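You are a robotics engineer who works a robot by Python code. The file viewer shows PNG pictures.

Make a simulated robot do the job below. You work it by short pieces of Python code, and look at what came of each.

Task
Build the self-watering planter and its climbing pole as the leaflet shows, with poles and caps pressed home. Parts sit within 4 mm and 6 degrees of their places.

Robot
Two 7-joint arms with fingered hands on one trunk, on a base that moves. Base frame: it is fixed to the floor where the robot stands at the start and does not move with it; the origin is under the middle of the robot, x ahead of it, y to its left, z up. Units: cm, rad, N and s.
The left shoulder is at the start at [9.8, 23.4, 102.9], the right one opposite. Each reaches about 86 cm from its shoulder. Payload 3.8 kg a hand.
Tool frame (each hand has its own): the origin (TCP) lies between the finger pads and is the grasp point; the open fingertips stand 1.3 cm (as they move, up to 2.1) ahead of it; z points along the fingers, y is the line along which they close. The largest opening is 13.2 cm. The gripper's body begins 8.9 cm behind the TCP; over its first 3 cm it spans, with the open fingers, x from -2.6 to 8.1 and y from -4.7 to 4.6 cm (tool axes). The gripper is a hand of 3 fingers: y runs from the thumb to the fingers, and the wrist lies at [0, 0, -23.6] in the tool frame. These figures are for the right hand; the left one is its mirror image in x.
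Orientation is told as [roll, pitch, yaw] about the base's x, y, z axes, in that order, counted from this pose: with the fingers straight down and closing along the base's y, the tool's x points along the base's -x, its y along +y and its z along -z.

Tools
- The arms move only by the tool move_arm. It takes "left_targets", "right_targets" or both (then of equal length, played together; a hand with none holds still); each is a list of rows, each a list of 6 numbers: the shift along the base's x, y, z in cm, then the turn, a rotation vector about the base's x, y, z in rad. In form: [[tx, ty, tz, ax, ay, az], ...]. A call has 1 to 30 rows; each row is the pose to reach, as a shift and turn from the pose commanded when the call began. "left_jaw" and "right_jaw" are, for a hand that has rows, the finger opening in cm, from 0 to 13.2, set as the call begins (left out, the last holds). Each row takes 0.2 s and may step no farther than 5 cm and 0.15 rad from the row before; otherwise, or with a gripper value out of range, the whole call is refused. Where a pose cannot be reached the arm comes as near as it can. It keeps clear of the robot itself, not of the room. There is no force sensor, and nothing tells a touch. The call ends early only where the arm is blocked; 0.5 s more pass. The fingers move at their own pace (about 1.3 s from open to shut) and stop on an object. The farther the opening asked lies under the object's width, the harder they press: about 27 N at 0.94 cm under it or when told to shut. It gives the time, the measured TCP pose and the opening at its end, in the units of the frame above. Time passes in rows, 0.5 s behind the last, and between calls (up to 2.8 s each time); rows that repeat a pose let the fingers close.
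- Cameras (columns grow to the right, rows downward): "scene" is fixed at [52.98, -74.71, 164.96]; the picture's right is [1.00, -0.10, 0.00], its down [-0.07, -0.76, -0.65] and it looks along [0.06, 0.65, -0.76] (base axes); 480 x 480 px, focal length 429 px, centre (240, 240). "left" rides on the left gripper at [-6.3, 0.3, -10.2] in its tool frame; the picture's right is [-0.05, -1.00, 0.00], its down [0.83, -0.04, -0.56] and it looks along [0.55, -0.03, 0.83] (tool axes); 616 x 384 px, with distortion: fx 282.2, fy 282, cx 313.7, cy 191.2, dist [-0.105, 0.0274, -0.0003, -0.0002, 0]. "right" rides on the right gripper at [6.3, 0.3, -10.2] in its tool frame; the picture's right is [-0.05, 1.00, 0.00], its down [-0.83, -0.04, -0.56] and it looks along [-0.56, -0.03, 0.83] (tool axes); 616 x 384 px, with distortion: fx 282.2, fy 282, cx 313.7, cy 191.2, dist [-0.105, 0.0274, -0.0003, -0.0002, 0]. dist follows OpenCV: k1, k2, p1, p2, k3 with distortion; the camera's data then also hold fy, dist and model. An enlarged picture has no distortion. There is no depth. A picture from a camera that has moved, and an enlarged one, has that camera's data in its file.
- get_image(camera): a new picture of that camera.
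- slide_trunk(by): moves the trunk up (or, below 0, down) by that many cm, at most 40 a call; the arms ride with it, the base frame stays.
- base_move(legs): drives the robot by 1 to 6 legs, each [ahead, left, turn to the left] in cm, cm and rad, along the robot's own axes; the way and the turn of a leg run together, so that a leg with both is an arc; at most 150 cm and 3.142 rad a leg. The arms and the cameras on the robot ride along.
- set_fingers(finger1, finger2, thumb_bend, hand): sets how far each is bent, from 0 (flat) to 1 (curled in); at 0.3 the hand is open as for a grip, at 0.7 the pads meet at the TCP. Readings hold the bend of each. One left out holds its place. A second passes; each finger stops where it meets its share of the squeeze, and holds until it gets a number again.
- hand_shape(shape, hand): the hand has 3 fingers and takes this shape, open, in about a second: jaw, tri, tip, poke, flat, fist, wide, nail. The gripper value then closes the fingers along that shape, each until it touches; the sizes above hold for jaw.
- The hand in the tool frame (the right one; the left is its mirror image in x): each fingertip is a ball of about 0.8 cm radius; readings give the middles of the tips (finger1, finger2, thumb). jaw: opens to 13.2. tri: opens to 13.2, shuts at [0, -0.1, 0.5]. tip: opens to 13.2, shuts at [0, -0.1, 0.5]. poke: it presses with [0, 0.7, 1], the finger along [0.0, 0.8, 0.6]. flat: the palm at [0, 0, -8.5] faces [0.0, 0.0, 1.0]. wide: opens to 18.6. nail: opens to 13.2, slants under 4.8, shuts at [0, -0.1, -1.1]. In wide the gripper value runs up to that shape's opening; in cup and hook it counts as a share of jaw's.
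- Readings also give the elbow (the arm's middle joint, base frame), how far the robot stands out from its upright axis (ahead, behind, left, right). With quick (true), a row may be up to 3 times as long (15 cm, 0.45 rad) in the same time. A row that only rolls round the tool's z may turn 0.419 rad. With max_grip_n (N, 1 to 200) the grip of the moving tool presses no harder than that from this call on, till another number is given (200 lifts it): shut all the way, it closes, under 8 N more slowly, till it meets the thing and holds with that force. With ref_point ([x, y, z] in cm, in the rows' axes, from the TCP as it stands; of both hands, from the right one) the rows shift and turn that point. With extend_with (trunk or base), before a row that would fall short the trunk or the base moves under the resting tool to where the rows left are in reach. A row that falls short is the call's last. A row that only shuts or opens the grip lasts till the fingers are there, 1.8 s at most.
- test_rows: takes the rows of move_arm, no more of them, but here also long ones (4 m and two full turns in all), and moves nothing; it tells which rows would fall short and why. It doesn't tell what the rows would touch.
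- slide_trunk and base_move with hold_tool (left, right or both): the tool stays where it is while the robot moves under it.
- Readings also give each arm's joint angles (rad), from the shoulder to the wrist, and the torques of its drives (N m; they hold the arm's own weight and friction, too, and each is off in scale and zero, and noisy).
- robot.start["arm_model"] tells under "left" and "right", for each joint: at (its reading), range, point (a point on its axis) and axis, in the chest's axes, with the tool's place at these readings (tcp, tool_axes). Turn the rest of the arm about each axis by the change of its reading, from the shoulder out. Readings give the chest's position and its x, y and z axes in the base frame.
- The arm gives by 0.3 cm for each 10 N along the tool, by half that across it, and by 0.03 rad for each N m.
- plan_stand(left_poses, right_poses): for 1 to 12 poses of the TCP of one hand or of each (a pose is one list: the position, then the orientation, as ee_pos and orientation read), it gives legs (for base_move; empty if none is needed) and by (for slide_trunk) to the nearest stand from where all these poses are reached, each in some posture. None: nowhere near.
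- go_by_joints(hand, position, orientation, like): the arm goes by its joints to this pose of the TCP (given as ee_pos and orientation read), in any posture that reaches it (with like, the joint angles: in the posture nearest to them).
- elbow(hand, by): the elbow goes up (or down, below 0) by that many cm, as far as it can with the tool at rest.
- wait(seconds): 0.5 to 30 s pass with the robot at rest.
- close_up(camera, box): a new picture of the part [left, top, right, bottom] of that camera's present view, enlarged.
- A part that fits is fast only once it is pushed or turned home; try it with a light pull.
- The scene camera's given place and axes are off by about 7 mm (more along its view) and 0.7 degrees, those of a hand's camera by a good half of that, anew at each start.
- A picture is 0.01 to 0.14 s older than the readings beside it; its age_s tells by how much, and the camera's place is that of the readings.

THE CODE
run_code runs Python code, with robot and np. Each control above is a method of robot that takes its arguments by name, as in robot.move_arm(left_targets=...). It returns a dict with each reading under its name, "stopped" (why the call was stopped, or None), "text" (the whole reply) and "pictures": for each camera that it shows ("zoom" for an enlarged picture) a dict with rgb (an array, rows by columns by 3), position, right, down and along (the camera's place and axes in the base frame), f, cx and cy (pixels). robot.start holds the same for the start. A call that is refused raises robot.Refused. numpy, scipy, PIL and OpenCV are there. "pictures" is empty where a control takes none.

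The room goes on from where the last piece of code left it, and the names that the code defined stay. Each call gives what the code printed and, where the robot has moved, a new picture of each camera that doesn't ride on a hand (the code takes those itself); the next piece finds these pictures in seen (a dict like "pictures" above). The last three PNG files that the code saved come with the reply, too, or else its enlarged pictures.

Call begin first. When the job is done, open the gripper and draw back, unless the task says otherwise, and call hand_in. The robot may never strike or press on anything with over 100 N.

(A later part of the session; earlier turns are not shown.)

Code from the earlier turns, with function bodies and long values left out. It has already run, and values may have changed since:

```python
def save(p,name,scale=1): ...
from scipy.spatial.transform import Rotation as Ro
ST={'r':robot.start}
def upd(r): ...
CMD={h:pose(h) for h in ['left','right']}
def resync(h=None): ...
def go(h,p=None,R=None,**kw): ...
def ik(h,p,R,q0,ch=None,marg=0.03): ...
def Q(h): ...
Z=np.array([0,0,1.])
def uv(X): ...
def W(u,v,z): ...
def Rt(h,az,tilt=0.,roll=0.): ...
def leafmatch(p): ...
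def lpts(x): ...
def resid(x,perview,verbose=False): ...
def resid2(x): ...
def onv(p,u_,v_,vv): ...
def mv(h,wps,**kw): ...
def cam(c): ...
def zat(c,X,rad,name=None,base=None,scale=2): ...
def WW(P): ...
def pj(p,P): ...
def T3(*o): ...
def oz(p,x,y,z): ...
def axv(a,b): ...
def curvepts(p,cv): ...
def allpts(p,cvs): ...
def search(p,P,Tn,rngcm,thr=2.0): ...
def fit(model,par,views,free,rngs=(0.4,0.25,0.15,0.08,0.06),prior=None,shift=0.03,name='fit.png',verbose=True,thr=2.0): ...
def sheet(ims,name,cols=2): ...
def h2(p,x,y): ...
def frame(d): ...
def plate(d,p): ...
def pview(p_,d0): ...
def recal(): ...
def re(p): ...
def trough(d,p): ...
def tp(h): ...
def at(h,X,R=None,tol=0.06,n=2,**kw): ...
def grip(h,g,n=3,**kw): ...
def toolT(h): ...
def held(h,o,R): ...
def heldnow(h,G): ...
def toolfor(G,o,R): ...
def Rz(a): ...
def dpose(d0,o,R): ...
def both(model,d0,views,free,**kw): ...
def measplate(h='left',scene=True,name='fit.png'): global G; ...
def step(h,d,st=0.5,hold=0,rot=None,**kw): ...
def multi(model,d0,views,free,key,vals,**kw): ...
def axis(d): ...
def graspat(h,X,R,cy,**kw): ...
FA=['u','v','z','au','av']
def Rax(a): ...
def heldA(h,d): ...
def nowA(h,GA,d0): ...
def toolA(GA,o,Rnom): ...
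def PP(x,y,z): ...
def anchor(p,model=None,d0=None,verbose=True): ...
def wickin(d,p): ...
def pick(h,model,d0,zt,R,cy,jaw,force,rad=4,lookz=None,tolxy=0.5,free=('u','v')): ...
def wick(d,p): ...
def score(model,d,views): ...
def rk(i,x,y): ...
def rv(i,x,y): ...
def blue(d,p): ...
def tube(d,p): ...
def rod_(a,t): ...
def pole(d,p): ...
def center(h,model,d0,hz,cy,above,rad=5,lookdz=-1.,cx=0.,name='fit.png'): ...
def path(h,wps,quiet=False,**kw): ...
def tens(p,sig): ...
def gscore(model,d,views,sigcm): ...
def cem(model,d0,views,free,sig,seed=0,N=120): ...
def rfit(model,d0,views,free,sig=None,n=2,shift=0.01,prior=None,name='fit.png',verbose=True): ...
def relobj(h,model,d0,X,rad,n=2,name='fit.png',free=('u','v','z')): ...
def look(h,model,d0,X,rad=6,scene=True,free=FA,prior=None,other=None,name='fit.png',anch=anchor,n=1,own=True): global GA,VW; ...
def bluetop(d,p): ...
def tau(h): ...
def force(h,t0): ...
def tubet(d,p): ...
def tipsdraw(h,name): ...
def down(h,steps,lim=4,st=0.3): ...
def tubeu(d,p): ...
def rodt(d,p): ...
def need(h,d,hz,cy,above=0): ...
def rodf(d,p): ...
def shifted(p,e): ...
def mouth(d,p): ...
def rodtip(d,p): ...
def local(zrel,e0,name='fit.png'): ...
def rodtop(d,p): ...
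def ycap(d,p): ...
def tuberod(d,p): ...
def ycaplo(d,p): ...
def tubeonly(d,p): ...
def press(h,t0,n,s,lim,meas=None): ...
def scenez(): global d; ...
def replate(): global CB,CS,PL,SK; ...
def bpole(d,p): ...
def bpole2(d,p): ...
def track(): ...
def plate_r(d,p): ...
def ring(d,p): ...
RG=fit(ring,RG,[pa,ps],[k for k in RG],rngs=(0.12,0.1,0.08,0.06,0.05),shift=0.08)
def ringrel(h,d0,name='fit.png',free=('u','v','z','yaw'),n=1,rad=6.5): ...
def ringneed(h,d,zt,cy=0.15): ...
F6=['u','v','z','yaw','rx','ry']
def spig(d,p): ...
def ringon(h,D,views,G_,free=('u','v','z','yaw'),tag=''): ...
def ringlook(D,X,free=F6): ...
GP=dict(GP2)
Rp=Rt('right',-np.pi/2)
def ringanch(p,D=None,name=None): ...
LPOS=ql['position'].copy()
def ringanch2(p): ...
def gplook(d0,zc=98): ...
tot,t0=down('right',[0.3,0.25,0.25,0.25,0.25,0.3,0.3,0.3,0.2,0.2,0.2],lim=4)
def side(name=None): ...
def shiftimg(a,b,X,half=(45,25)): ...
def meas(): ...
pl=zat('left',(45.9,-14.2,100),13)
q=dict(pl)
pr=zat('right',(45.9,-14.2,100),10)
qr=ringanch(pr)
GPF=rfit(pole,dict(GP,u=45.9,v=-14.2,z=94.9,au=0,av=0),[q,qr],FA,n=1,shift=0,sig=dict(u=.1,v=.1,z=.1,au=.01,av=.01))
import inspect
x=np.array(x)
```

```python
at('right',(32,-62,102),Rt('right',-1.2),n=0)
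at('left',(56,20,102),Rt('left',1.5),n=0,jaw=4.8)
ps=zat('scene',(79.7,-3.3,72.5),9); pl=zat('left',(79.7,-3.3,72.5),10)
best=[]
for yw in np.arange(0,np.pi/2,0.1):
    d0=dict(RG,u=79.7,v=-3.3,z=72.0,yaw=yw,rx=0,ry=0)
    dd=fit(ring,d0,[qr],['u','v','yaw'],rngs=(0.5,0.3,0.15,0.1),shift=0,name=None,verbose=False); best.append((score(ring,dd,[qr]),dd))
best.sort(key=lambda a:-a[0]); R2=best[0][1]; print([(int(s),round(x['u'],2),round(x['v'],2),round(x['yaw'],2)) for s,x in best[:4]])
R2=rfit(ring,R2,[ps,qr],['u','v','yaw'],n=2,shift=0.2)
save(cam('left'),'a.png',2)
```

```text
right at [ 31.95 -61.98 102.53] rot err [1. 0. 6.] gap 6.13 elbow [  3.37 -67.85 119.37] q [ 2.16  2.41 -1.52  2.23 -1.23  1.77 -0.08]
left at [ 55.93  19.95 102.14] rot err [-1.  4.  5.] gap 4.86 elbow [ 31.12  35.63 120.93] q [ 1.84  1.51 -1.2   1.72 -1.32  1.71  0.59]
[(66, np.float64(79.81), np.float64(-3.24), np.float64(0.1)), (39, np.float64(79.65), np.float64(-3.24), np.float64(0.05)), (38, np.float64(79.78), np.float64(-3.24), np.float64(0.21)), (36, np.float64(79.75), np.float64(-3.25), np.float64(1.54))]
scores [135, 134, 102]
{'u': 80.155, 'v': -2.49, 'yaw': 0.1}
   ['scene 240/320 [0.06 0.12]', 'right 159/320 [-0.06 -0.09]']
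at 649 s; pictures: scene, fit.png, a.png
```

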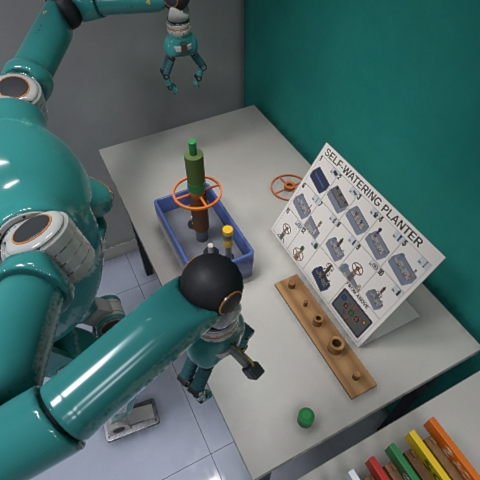

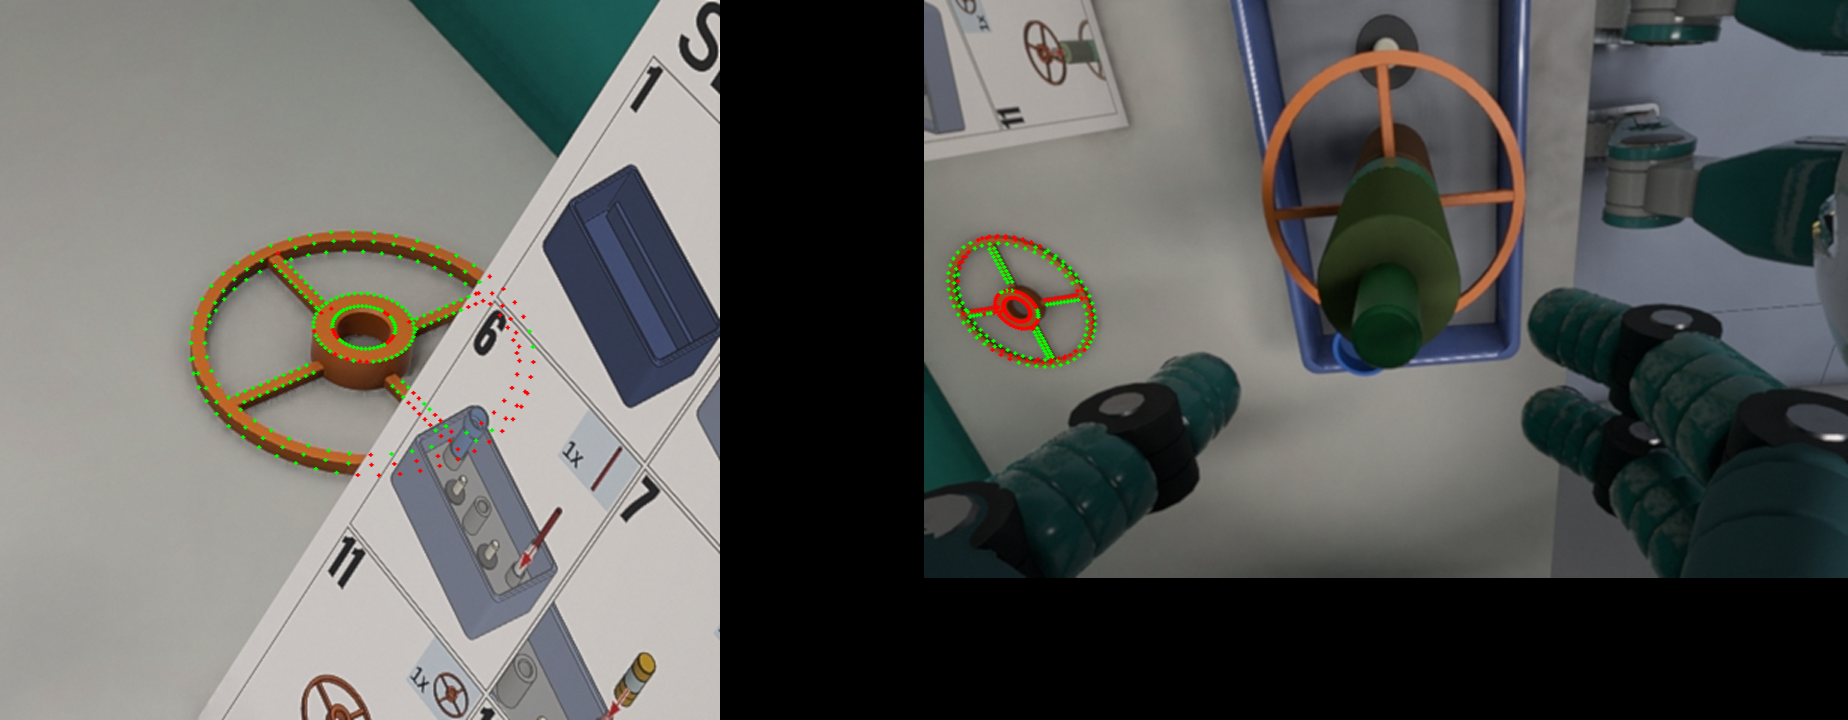

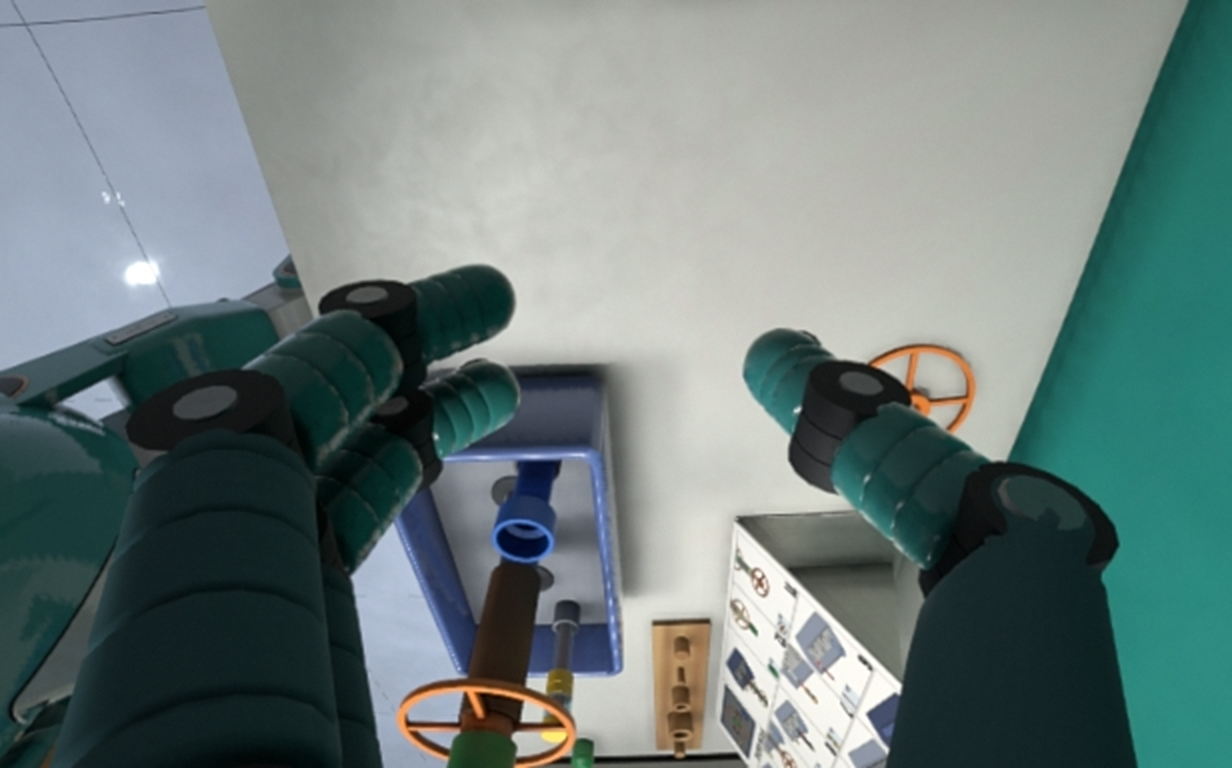

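```python
p=cam('left')
for px in [(1180,10),(1100,230),(1012,447)]: print(oz(p,px[0]/2,px[1]/2,72))
r=upd(robot.base_move(legs=[[6,2,0],[0,0,-0.25]])); print(r['text']); resync()
print(tp('left'),tp('right'))
for az in (0.885,2.456):
    for X in [(80.1,-2.6,73.6),(80.1,-2.6,84),(45.9,-14.2,107),(45.9,-14.2,113)]:
        print(az,X,ik('left',W(*X),Rt('left',az),Q('left')))
```

```text
[91.   27.77 72.  ]
[91.92 13.47 72.  ]
[92.53 -7.88 72.  ]
t: 650.6
left_ee_pos: [61.56, 31.84, 102.16]
left_orientation: [0.002, 0.0, 1.605]
left_finger_gap: 4.86
left_shape: jaw
left_bend: [0.56, 0.55, 0.55]
left_fingertips: [[-1.17, 3.22, 0.53], [1.23, 3.1, 0.48], [0.0, -3.31, 0.48]]
left_joint angles: [1.843, 1.513, -1.196, 1.716, -1.319, 1.71, 0.59]
left_joint torques: [12.23, 3.14, 6.54, -2.33, 0.05, 0.05, 0.03]
left_elbow: [35.15, 45.32, 121.13]
right_ee_pos: [46.02, -52.12, 102.41]
right_orientation: [-0.002, -0.002, 2.049]
right_finger_gap: 6.13
right_shape: jaw
right_bend: [0.52, 0.52, 0.51]
right_fingertips: [[1.22, 3.75, 0.48], [-1.18, 3.77, 0.47], [-0.07, -4.02, 0.35]]
right_joint angles: [2.157, 2.41, -1.525, 2.232, -1.232, 1.766, -0.08]
right_joint torques: [0.08, -3.04, 5.54, -2.03, -0.04, 0.09, 0.04]
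right_elbow: [18.05, -60.74, 119.19]
trunk travel left (down, up): [-42.1, 6.1]
robot x, y, heading: [16.01, -7.03, 0.101]
stands out: [56.1, 28.0, 57.1, 60.4]
chest position: [18.86, -6.88, 112.32]
chest axes: [[0.9303, 0.0935, -0.3548], [-0.0999, 0.995, 0.0001], [0.353, 0.0354, 0.9349]]
[ 68.75   8.8  102.16] [ 25.36 -64.74 102.41]
0.885 (80.1, -2.6, 73.6) (array([ 1.56,  0.81, -1.38,  0.95, -1.58,  1.27,  0.04]), np.float64(5.5264762310175065e-05))
0.885 (80.1, -2.6, 84) (array([ 1.7 ,  0.94, -1.34,  1.1 , -1.53,  1.43,  0.1 ]), np.float64(3.952624757324569e-05))
0.885 (45.9, -14.2, 107) (array([ 2.23,  0.99, -1.16,  2.15, -1.05,  1.64,  1.27]), np.float64(2.261352873306355e-05))
0.885 (45.9, -14.2, 113) (array([ 2.32,  0.99, -1.1 ,  2.02, -0.94,  1.75,  1.23]), np.float64(0.00011387080562440497))
2.456 (80.1, -2.6, 73.6) (array([ 1.56,  0.81, -1.38,  0.95, -1.58,  1.27,  1.61]), np.float64(2.87207296435319e-05))
2.456 (80.1, -2.6, 84) (array([ 1.7 ,  0.94, -1.35,  1.1 , -1.52,  1.43,  1.67]), np.float64(2.359470497707579e-05))
2.456 (45.9, -14.2, 107) (array([ 2.53,  1.05, -1.53,  2.15, -0.94,  1.41,  2.69]), np.float64(0.0004609028110777248))
2.456 (45.9, -14.2, 113) (array([ 2.55,  1.05, -1.4 ,  2.03, -0.85,  1.58,  2.66]), np.float64(0.00010160071320071899))
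at 651 s; pictures: scene
```

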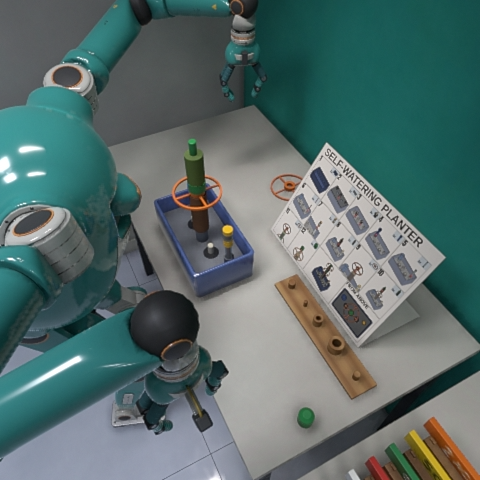

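```python
Rg=Rt('left',0.10+3*np.pi/4)
at('left',(74,4,94),Rg,n=0,jaw=4.8)
at('left',(80.1,-2.6,80),Rg,n=0)
d=ringrel('left',dict(R2,z=72.0),n=2,rad=7.5); e=ringneed('left',d,1.6)
```

```text
left at [74.02  3.91 94.13] rot err [ 4. -1. -3.] gap 4.86 elbow [ 53.22  25.15 117.64] q [ 1.78  1.28 -1.31  1.52 -1.43  1.55  1.77]
left at [80.23 -2.54 79.75] rot err [-1. -3.  4.] gap 4.86 elbow [ 56.87  15.28 109.64] q [ 1.64  0.89 -1.36  1.04 -1.55  1.35  1.65]
scores [291, 291, 291]
{'u': 80.135, 'v': -2.577, 'z': 71.999, 'yaw': 0.099}
   ['left 309/320 [-0.  0.]']
need [-0.01  0.08 -6.15]
at 656 s; pictures: scene, fit.png
```

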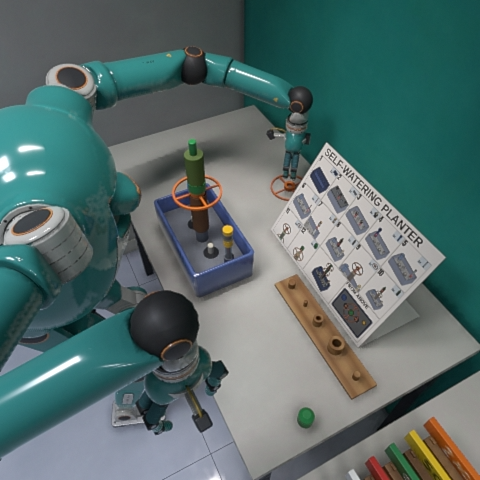

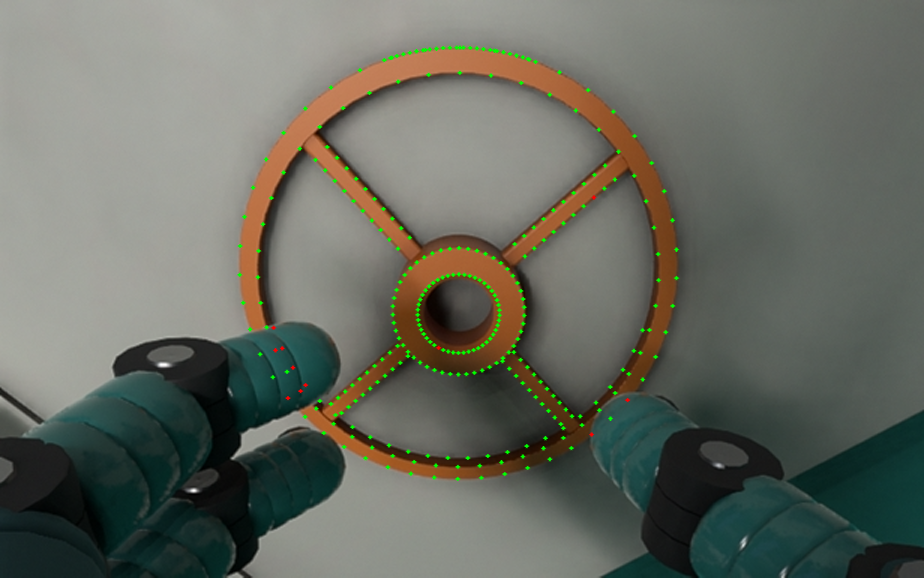

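```python
step('left',(e[0],e[1],e[2]+1.6),st=0.8)
d=ringrel('left',d,n=1,rad=6.5); e=ringneed('left',d,1.6)
step('left',(e[0],e[1],e[2]+0.5),st=0.4)
d=ringrel('left',d,n=1,rad=6.5); e=ringneed('left',d,1.6)
```

```text
left tcp [80.15 -2.4  75.32] lag [ 0.05  0.13 -0.13] rot [ 0. -1.  4.] gap 4.86 tau [18.75, 5.55, 5.25, -1.2, 0.08, 0.12, 0.06]
scores [253, 253]
{'u': 80.146, 'v': -2.564, 'z': 71.95, 'yaw': 0.103}
   ['left 262/320 [-0.  0.]']
need [ 0.09 -0.05 -1.77]
left tcp [80.24 -2.47 74.04] lag [ 0.05  0.1  -0.14] rot [ 0. -1.  4.] gap 4.86 tau [18.89, 5.58, 5.14, -0.65, 0.01, 0.09, 0.03]
scores [255, 255]
{'u': 80.188, 'v': -2.46, 'z': 71.981, 'yaw': 0.104}
   ['left 264/320 [-0.  0.]']
need [ 0.05  0.13 -0.46]
at 660 s; pictures: scene, fit.png
```

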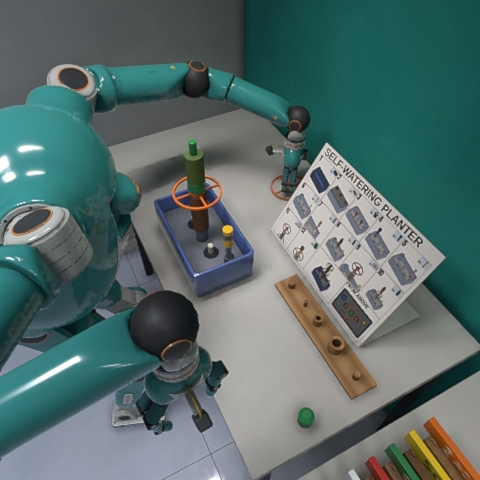

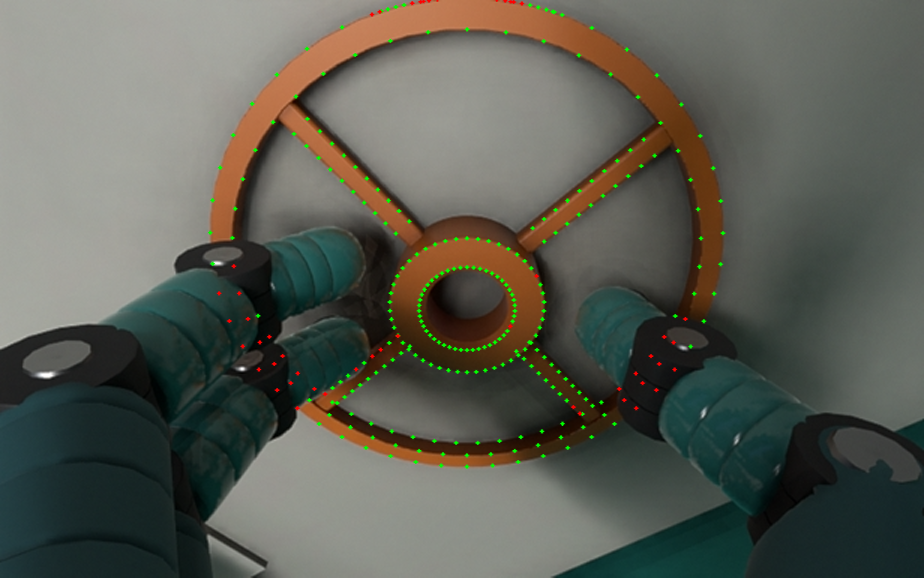

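```python
step('left',(e[0],e[1],-0.2),st=0.3)
tot,t0=down('left',[0.15,0.12],lim=2)
d=ringrel('left',d,n=1,rad=6.5); e=ringneed('left',d,1.6)
print(CMD['left'][0][2])
```

```text
left tcp [80.3  -2.28 73.85] lag [ 0.06  0.16 -0.13] rot [ 0. -1.  4.] gap 4.86 tau [18.12, 5.05, 4.64, -0.93, 0.08, 0.09, 0.0]
down 0.15 tcp [80.27 -2.12 73.77] F [-0.2 -0.1 -0.7] gap 4.86
down 0.27 tcp [80.36 -2.19 73.49] F [-0.1  0.  -1.1] gap 4.86
scores [262, 262]
{'u': 80.193, 'v': -2.561, 'z': 72.014, 'yaw': 0.102}
   ['left 274/320 [-0. -0.]']
need [-0.07 -0.26  0.12]
73.70965694154924
at 664 s; pictures: scene, fit.png
```

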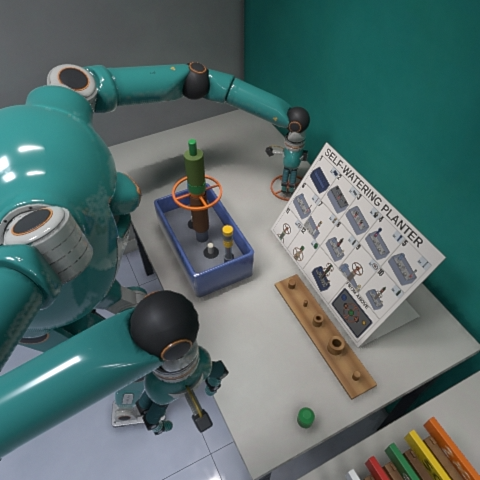

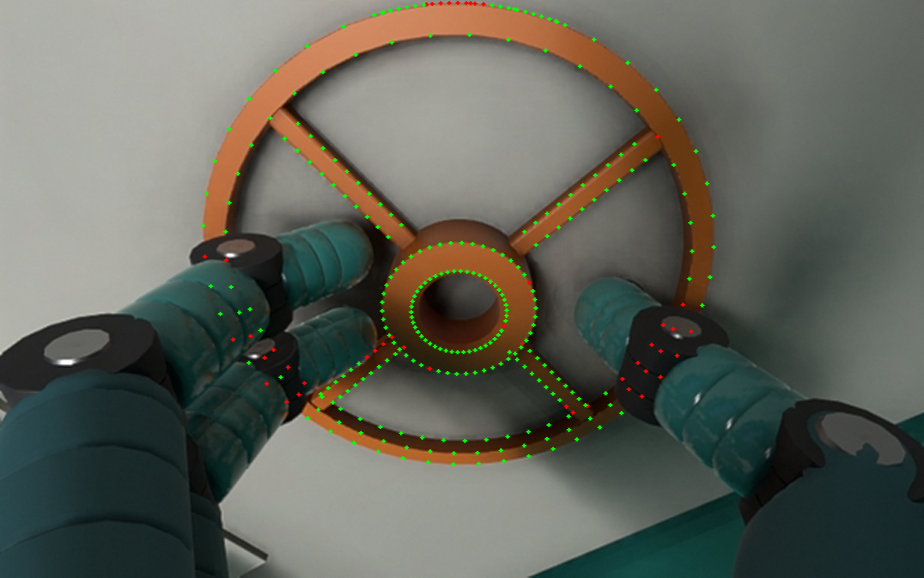

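```python
step('left',(-0.05,-0.18,0.03),st=0.3)
d=ringrel('left',d,n=1,rad=6.5); e=ringneed('left',d,1.6)
if np.hypot(e[0],e[1])<0.2:
    t0=tau('left')
    grip('left',0,n=10,max_grip_n=4); print(force('left',t0))
    grip('left',0,n=5,max_grip_n=10); print(force('left',t0))
    d=ringrel('left',d,n=1,rad=6.5,free=F6)
    G=held('left',*frame(d)); print(G)
```

```text
left tcp [80.27 -2.43 73.58] lag [ 0.09  0.19 -0.16] rot [-1. -3.  4.] gap 4.86 tau [18.68, 5.06, 4.94, -1.08, 0.09, 0.08, 0.07]
scores [258, 258]
{'u': 80.22, 'v': -2.595, 'z': 72.053, 'yaw': 0.103}
   ['left 272/320 [-0.  0.]']
need [ 0.04 -0.05  0.07]
gap 2.96 tips [[-1.18, 2.22, 0.5], [1.17, 2.13, 0.46], [-0.08, -2.47, 0.39]] tcp [80.27 -2.42 73.6 ] 
[0.1 0.2 1.4]
gap 2.87 tips [[-1.23, 2.06, 0.53], [1.17, 2.13, 0.46], [-0.08, -2.47, 0.39]] tcp [80.27 -2.57 73.52] 
[ 0.1 -0.3  1.5]
scores [225, 225]
{'u': 80.306, 'v': -2.443, 'z': 72.054, 'yaw': 0.117, 'rx': 0.003, 'ry': -0.003}
   ['left 237/320 [ 0. -0.]']
(array([-0.05, -0.13,  1.47]), array([[ 0.7 , -0.72,  0.  ],
       [-0.72, -0.7 ,  0.01],
       [-0.  , -0.01, -1.  ]]))
at 669 s; pictures: scene, fit.png
```

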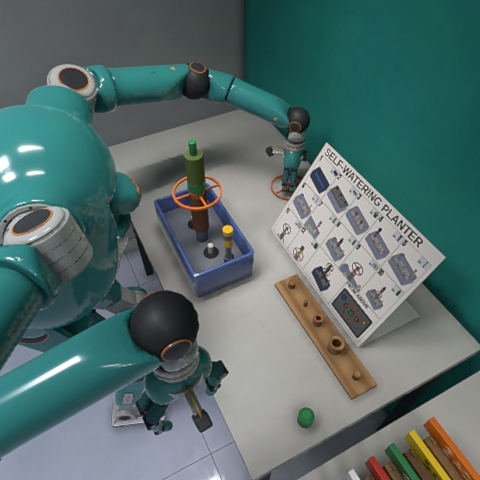

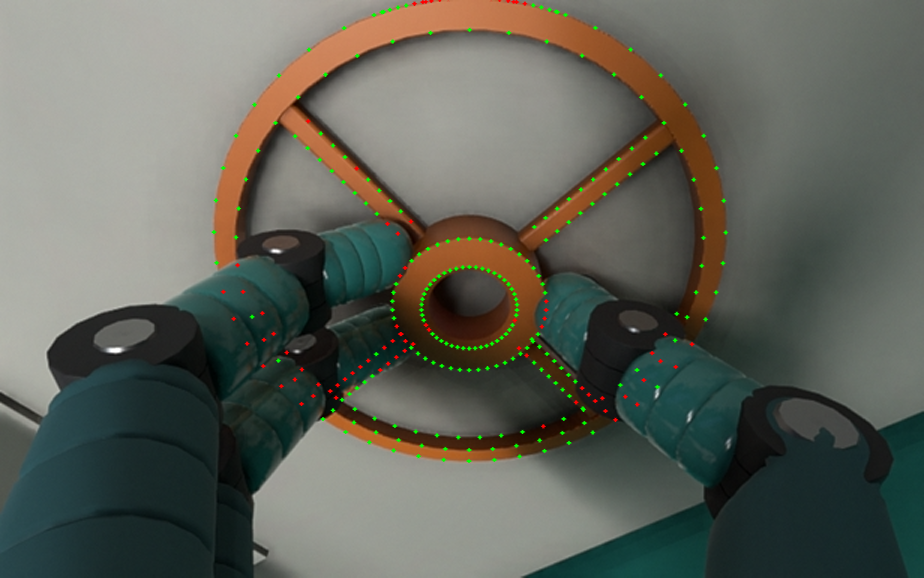

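```python
step('left',(0,0,1.5),st=0.3)
o,R=heldnow('left',G); d=ringrel('left',dpose(RG,o,R),n=1,rad=6.5,free=F6); G=held('left',*frame(d)); print(G)
step('left',(0,0,5),st=0.8)
o,R=heldnow('left',G); d=ringrel('left',dpose(RG,o,R),n=1,rad=6.5,free=F6); G=held('left',*frame(d)); print(G)
```

```text
left tcp [80.18 -2.37 75.04] lag [-0.01  0.26 -0.2 ] rot [-1. -3.  4.] gap 2.89 tau [18.48, 5.1, 4.98, -0.63, 0.06, 0.06, 0.03]
scores [242, 124]
{'u': 80.164, 'v': -2.513, 'z': 73.449, 'yaw': 0.113, 'rx': 0.042, 'ry': -0.025}
   ['left 247/320 [0. 0.]']
(array([0.08, 0.12, 1.59]), array([[ 0.7 , -0.71,  0.02],
       [-0.71, -0.7 ,  0.05],
       [-0.02, -0.04, -1.  ]]))
left tcp [80.14 -2.51 80.06] lag [-0.05  0.11 -0.18] rot [-1. -3.  4.] gap 2.89 tau [18.2, 4.71, 5.55, -0.64, 0.06, 0.07, 0.08]
scores [222, 222]
{'u': 80.19, 'v': -2.547, 'z': 78.456, 'yaw': 0.111, 'rx': 0.043, 'ry': -0.025}
   ['left 234/320 [ 0. -0.]']
(array([ 0.06, -0.  ,  1.6 ]), array([[ 0.7 , -0.71,  0.02],
       [-0.71, -0.7 ,  0.05],
       [-0.02, -0.04, -1.  ]]))
at 674 s; pictures: scene, fit.png
```

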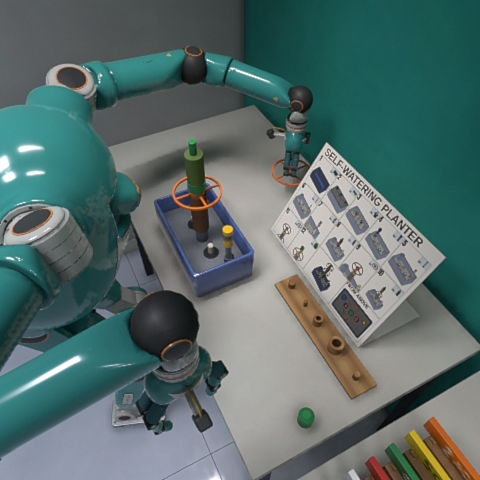

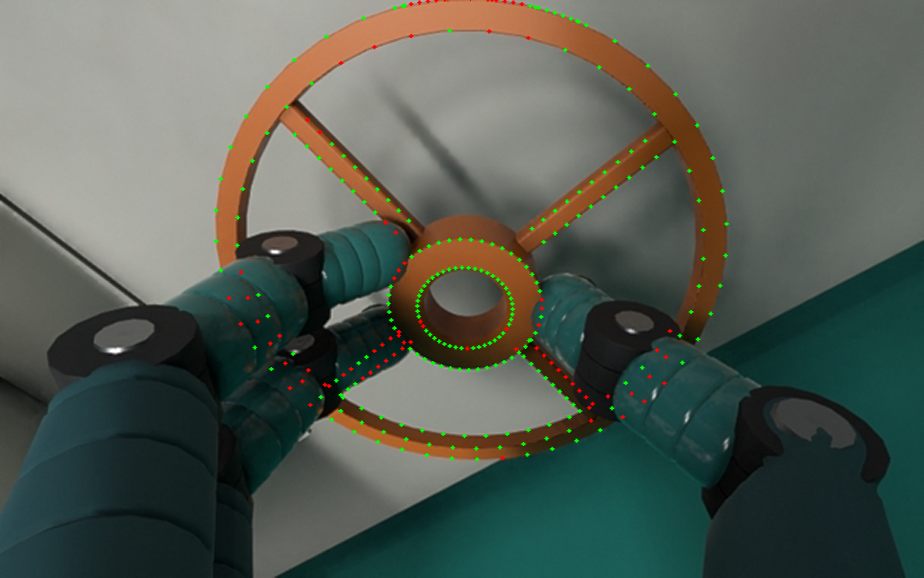

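```python
o,a=axis(GPF); PT2=o+a*14.0; print(PT2)
X,Rr=toolfor(G,np.array([PT2[0],PT2[1],PT2[2]+3.0]),Rz(0.03-np.pi/2))
print(X,uv(Ro.from_matrix(Rr@Rt('left',0.815).T).as_rotvec()))
resync('left')
print(mv('left',[(W(76,1,88),Rg),(W(68,6,102),Rt('left',1.8)),(W(58,4,114.5),Rr)]))
o,R=heldnow('left',G); d=ringrel('left',dpose(RG,o,R),n=1,rad=6.5,free=F6); G=held('left',*frame(d)); print(G)
```

```text
[ 45.91 -14.19 108.86]
[ 46.02 -14.18 113.46] [ 0.02  0.04 -0.01]
left pos [ 53.45  23.73 114.48] ori [0.05, 0.016, 1.159] err [ 0.34  0.08 -0.02] [0.002, 0.003, 0.001] gap 2.81 q [ 2.19  1.48 -1.16  1.85 -1.02  1.97  0.48] t 678.1
True
scores [249, 128]
{'u': 58.201, 'v': 3.847, 'z': 113.001, 'yaw': -1.547, 'rx': -0.024, 'ry': 0.018}
   ['left 260/320 [ 0. -0.]']
(array([ 0.16, -0.05,  1.48]), array([[ 0.71, -0.71,  0.01],
       [-0.71, -0.71,  0.02],
       [-0.01, -0.02, -1.  ]]))
at 678 s; pictures: scene, fit.png
```

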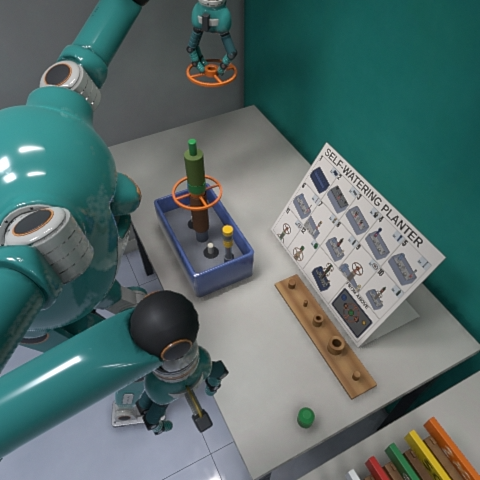

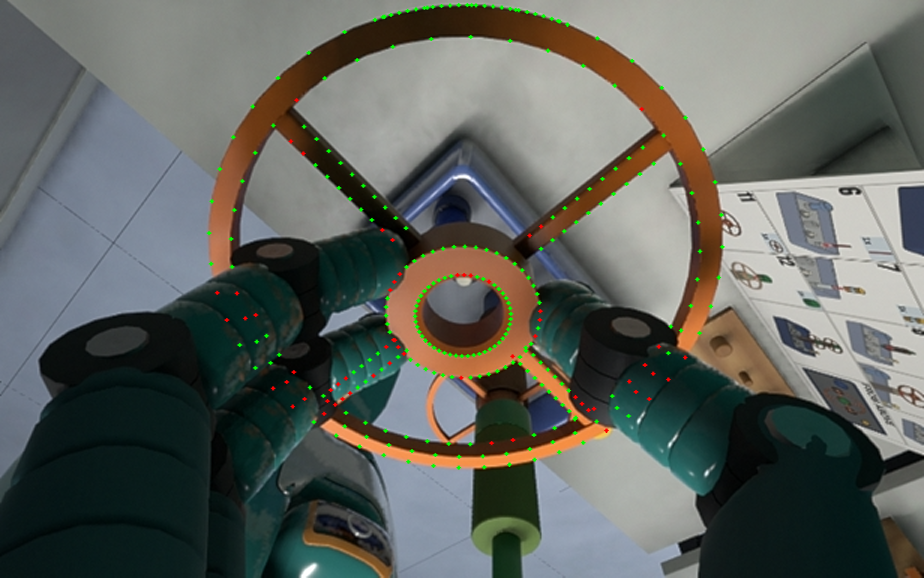

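```python
X,Rr=toolfor(G,np.array([PT2[0],PT2[1],PT2[2]+2.5]),Rz(0.03-np.pi/2))
at('left',X,Rr,n=0)
GPF.update(h1=10.6,h2=14.0)
def ringlook(D,X,free=F6):
    pa=zat('left',X,7.5); ps=zat('scene',(X[0],X[1],X[2]-1.5),9)
    d,vs=ringon('left',D,[pa,ps],G,free=free)
    o,a=axis(D); t=o+a*D['h2']; print('spigot top',t,'need',t-np.array([d['u'],d['v'],d['z']])); return d
d=ringlook(GPF,(45.9,-14.2,109))
```

```text
left at [ 45.95 -14.19 113.33] rot err [ 2. -1. -5.] gap 2.8 elbow [ 52.52  14.21 130.96] q [ 2.4   1.02 -1.2   2.   -0.89  1.71  1.09]
left pole offset [-0.05 -0.12  0.05]
scene pole offset [-0.03  0.02  0.01]
scores [355, 352, 351]
{'u': 46.022, 'v': -14.247, 'z': 111.716, 'yaw': -1.539, 'rx': 0.002, 'ry': 0.001}
   ['left 157/320 [-0.  0.]', 'scene 212/320 [0. 0.]']
spigot top [ 45.91 -14.19 108.86] need [-0.11  0.05 -2.85]
at 681 s; pictures: scene, p0.png, p1.png, fit.png
```

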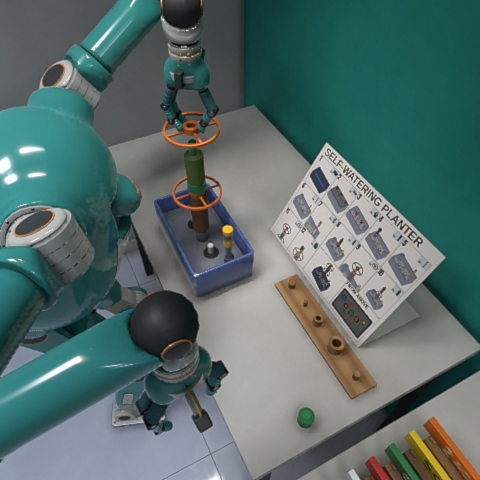

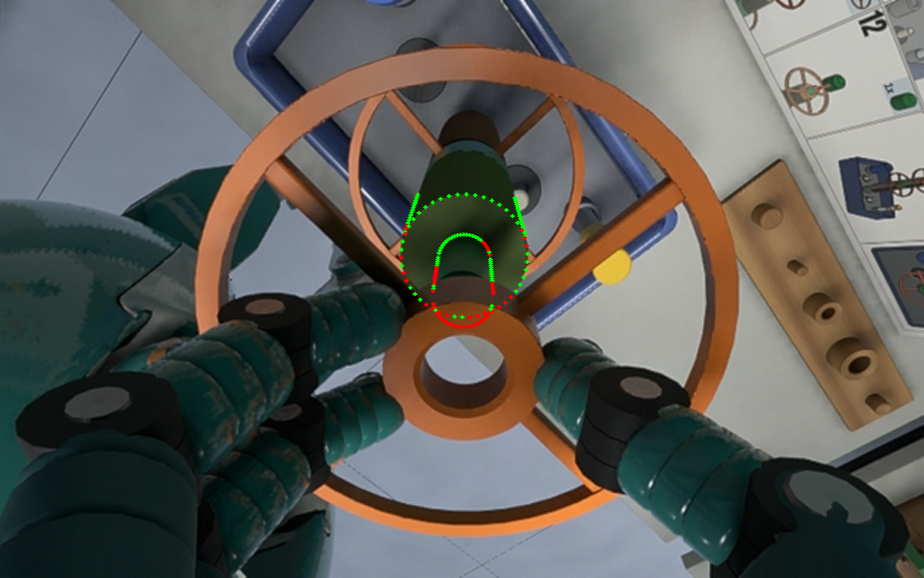

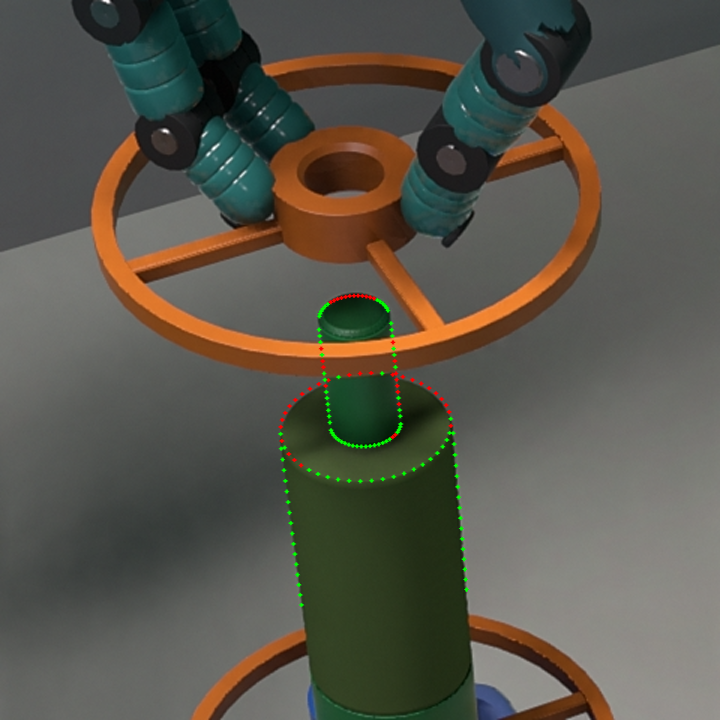

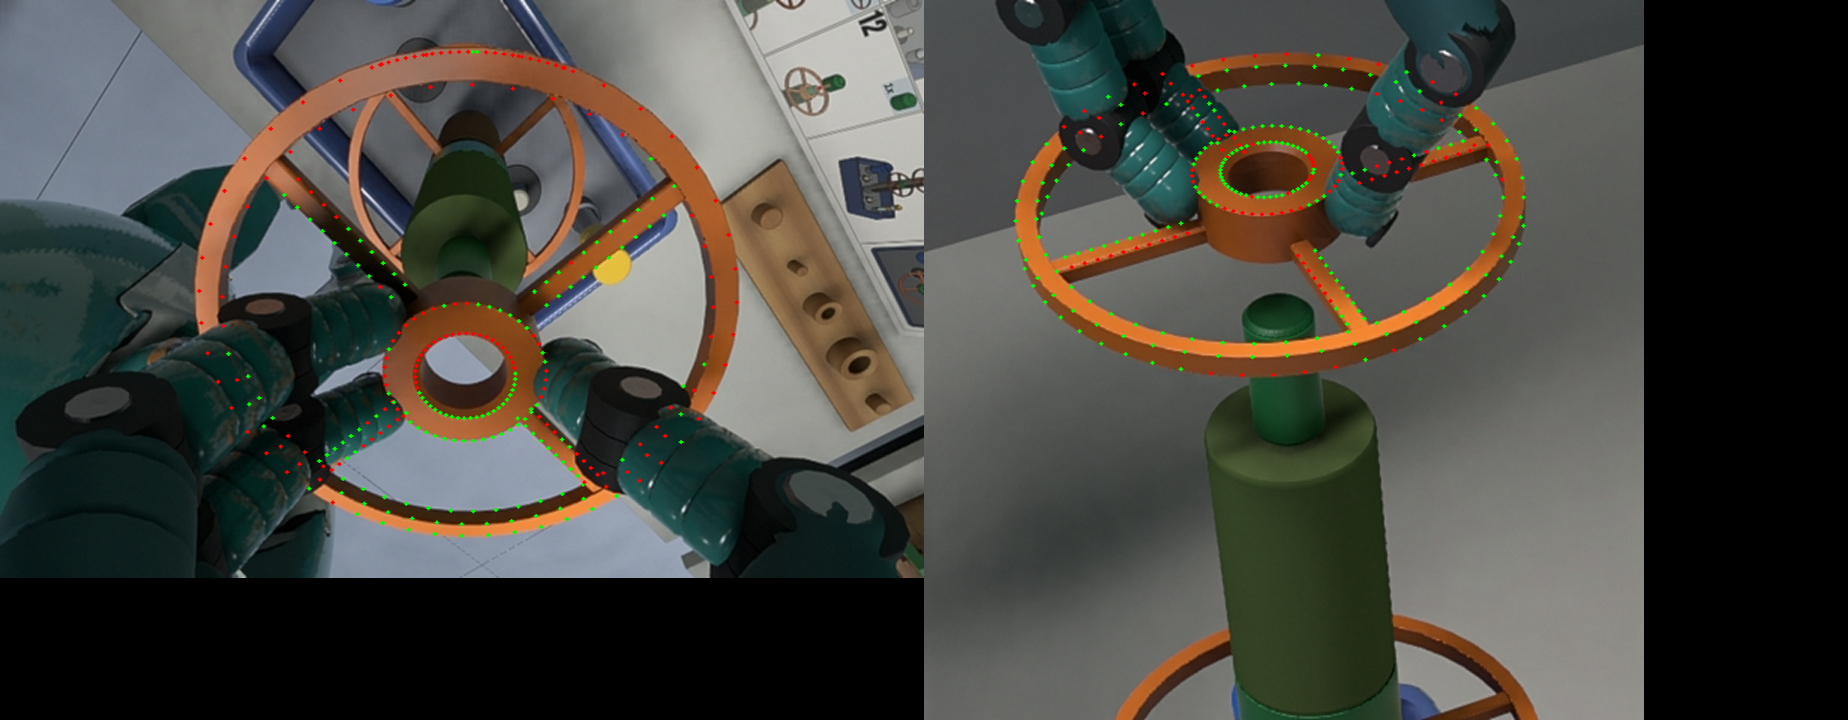

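```python
step('left',(-0.11,0.05,-2.3),st=0.5)
d=ringlook(GPF,(45.9,-14.2,108.5))
```

```text
left tcp [ 45.77 -13.83 110.57] lag [-0.14  0.17  0.03] rot [ 2. -1. -3.] gap 2.8 tau [13.3, 1.25, 5.12, -3.82, 0.07, 0.07, 0.03]
left pole offset [-0.13 -0.06  0.06]
scene pole offset [-0.04  0.01 -0.03]
scores [415, 415, 413]
{'u': 45.811, 'v': -13.889, 'z': 109.003, 'yaw': -1.543, 'rx': 0.005, 'ry': 0.003}
   ['left 233/320 [ 0. -0.]', 'scene 219/320 [-0. -0.]']
spigot top [ 45.91 -14.19 108.86] need [ 0.1  -0.3  -0.14]
at 683 s; pictures: scene, p0.png, p1.png, fit.png
```

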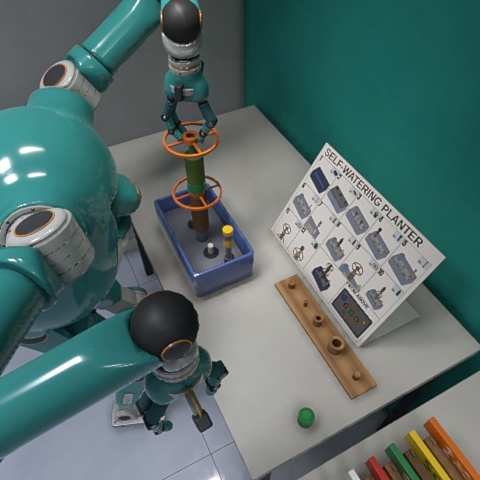

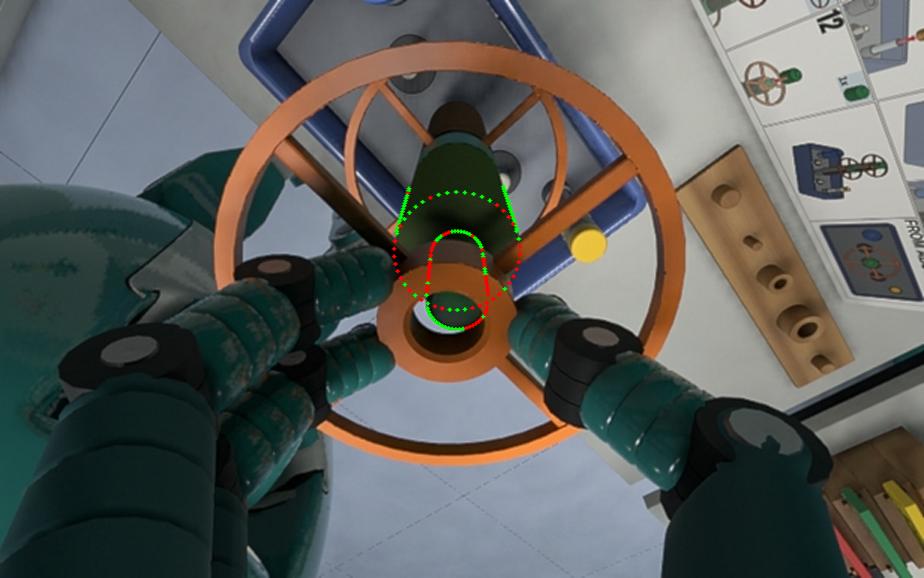

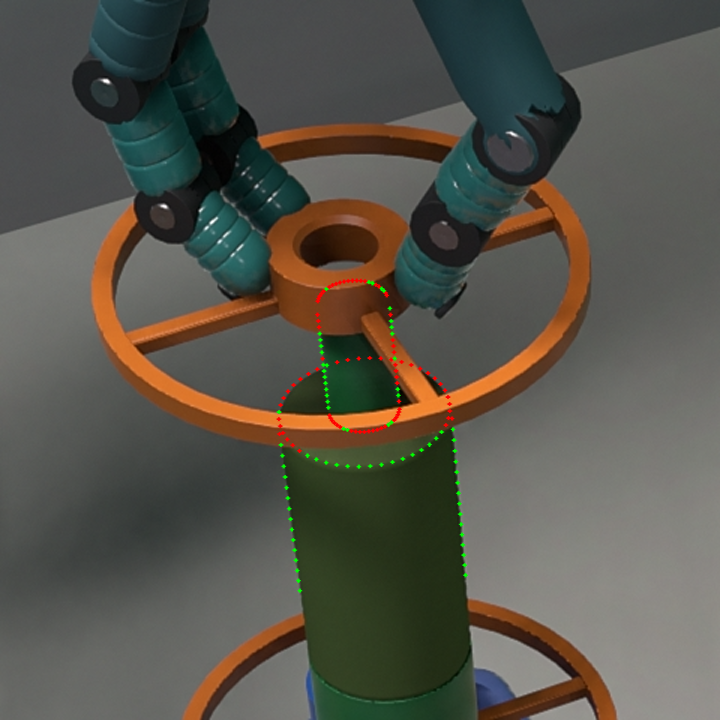

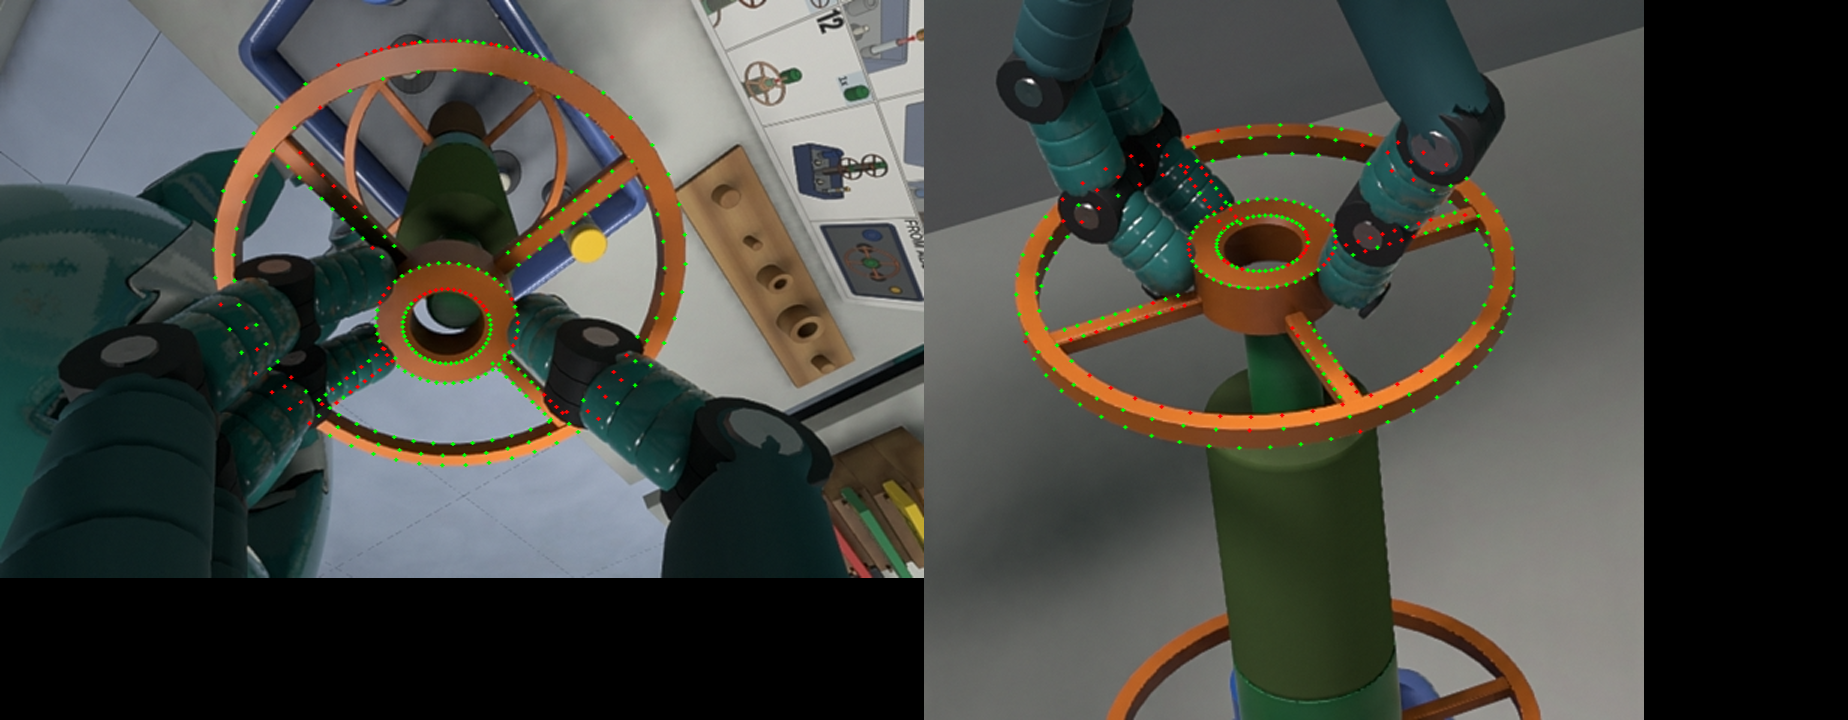

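```python
step('left',(0.1,-0.3,0.2),st=0.3)
d=ringlook(GPF,(45.9,-14.2,108.5))
for i in range(2):
    e=PT2[:2]-[d['u'],d['v']]
    if np.hypot(*e)<0.08: break
    step('left',(e[0],e[1],0),st=0.3); d=ringlook(GPF,(45.9,-14.2,108.5))
```

```text
left tcp [ 45.8  -14.25 110.88] lag [-0.21  0.05  0.14] rot [ 2. -1. -5.] gap 2.8 tau [12.56, 1.12, 5.26, -3.7, 0.07, 0.11, 0.03]
left pole offset [-0.04 -0.11  0.17]
scene pole offset [-0.03  0.01 -0.03]
scores [419, 419, 260]
{'u': 45.885, 'v': -14.203, 'z': 109.264, 'yaw': -1.543, 'rx': 0.003, 'ry': 0.003}
   ['left 233/320 [ 0. -0.]', 'scene 217/320 [-0.  0.]']
spigot top [ 45.91 -14.19 108.86] need [ 0.03  0.01 -0.4 ]
at 684 s; pictures: scene, p0.png, p1.png, fit.png
```

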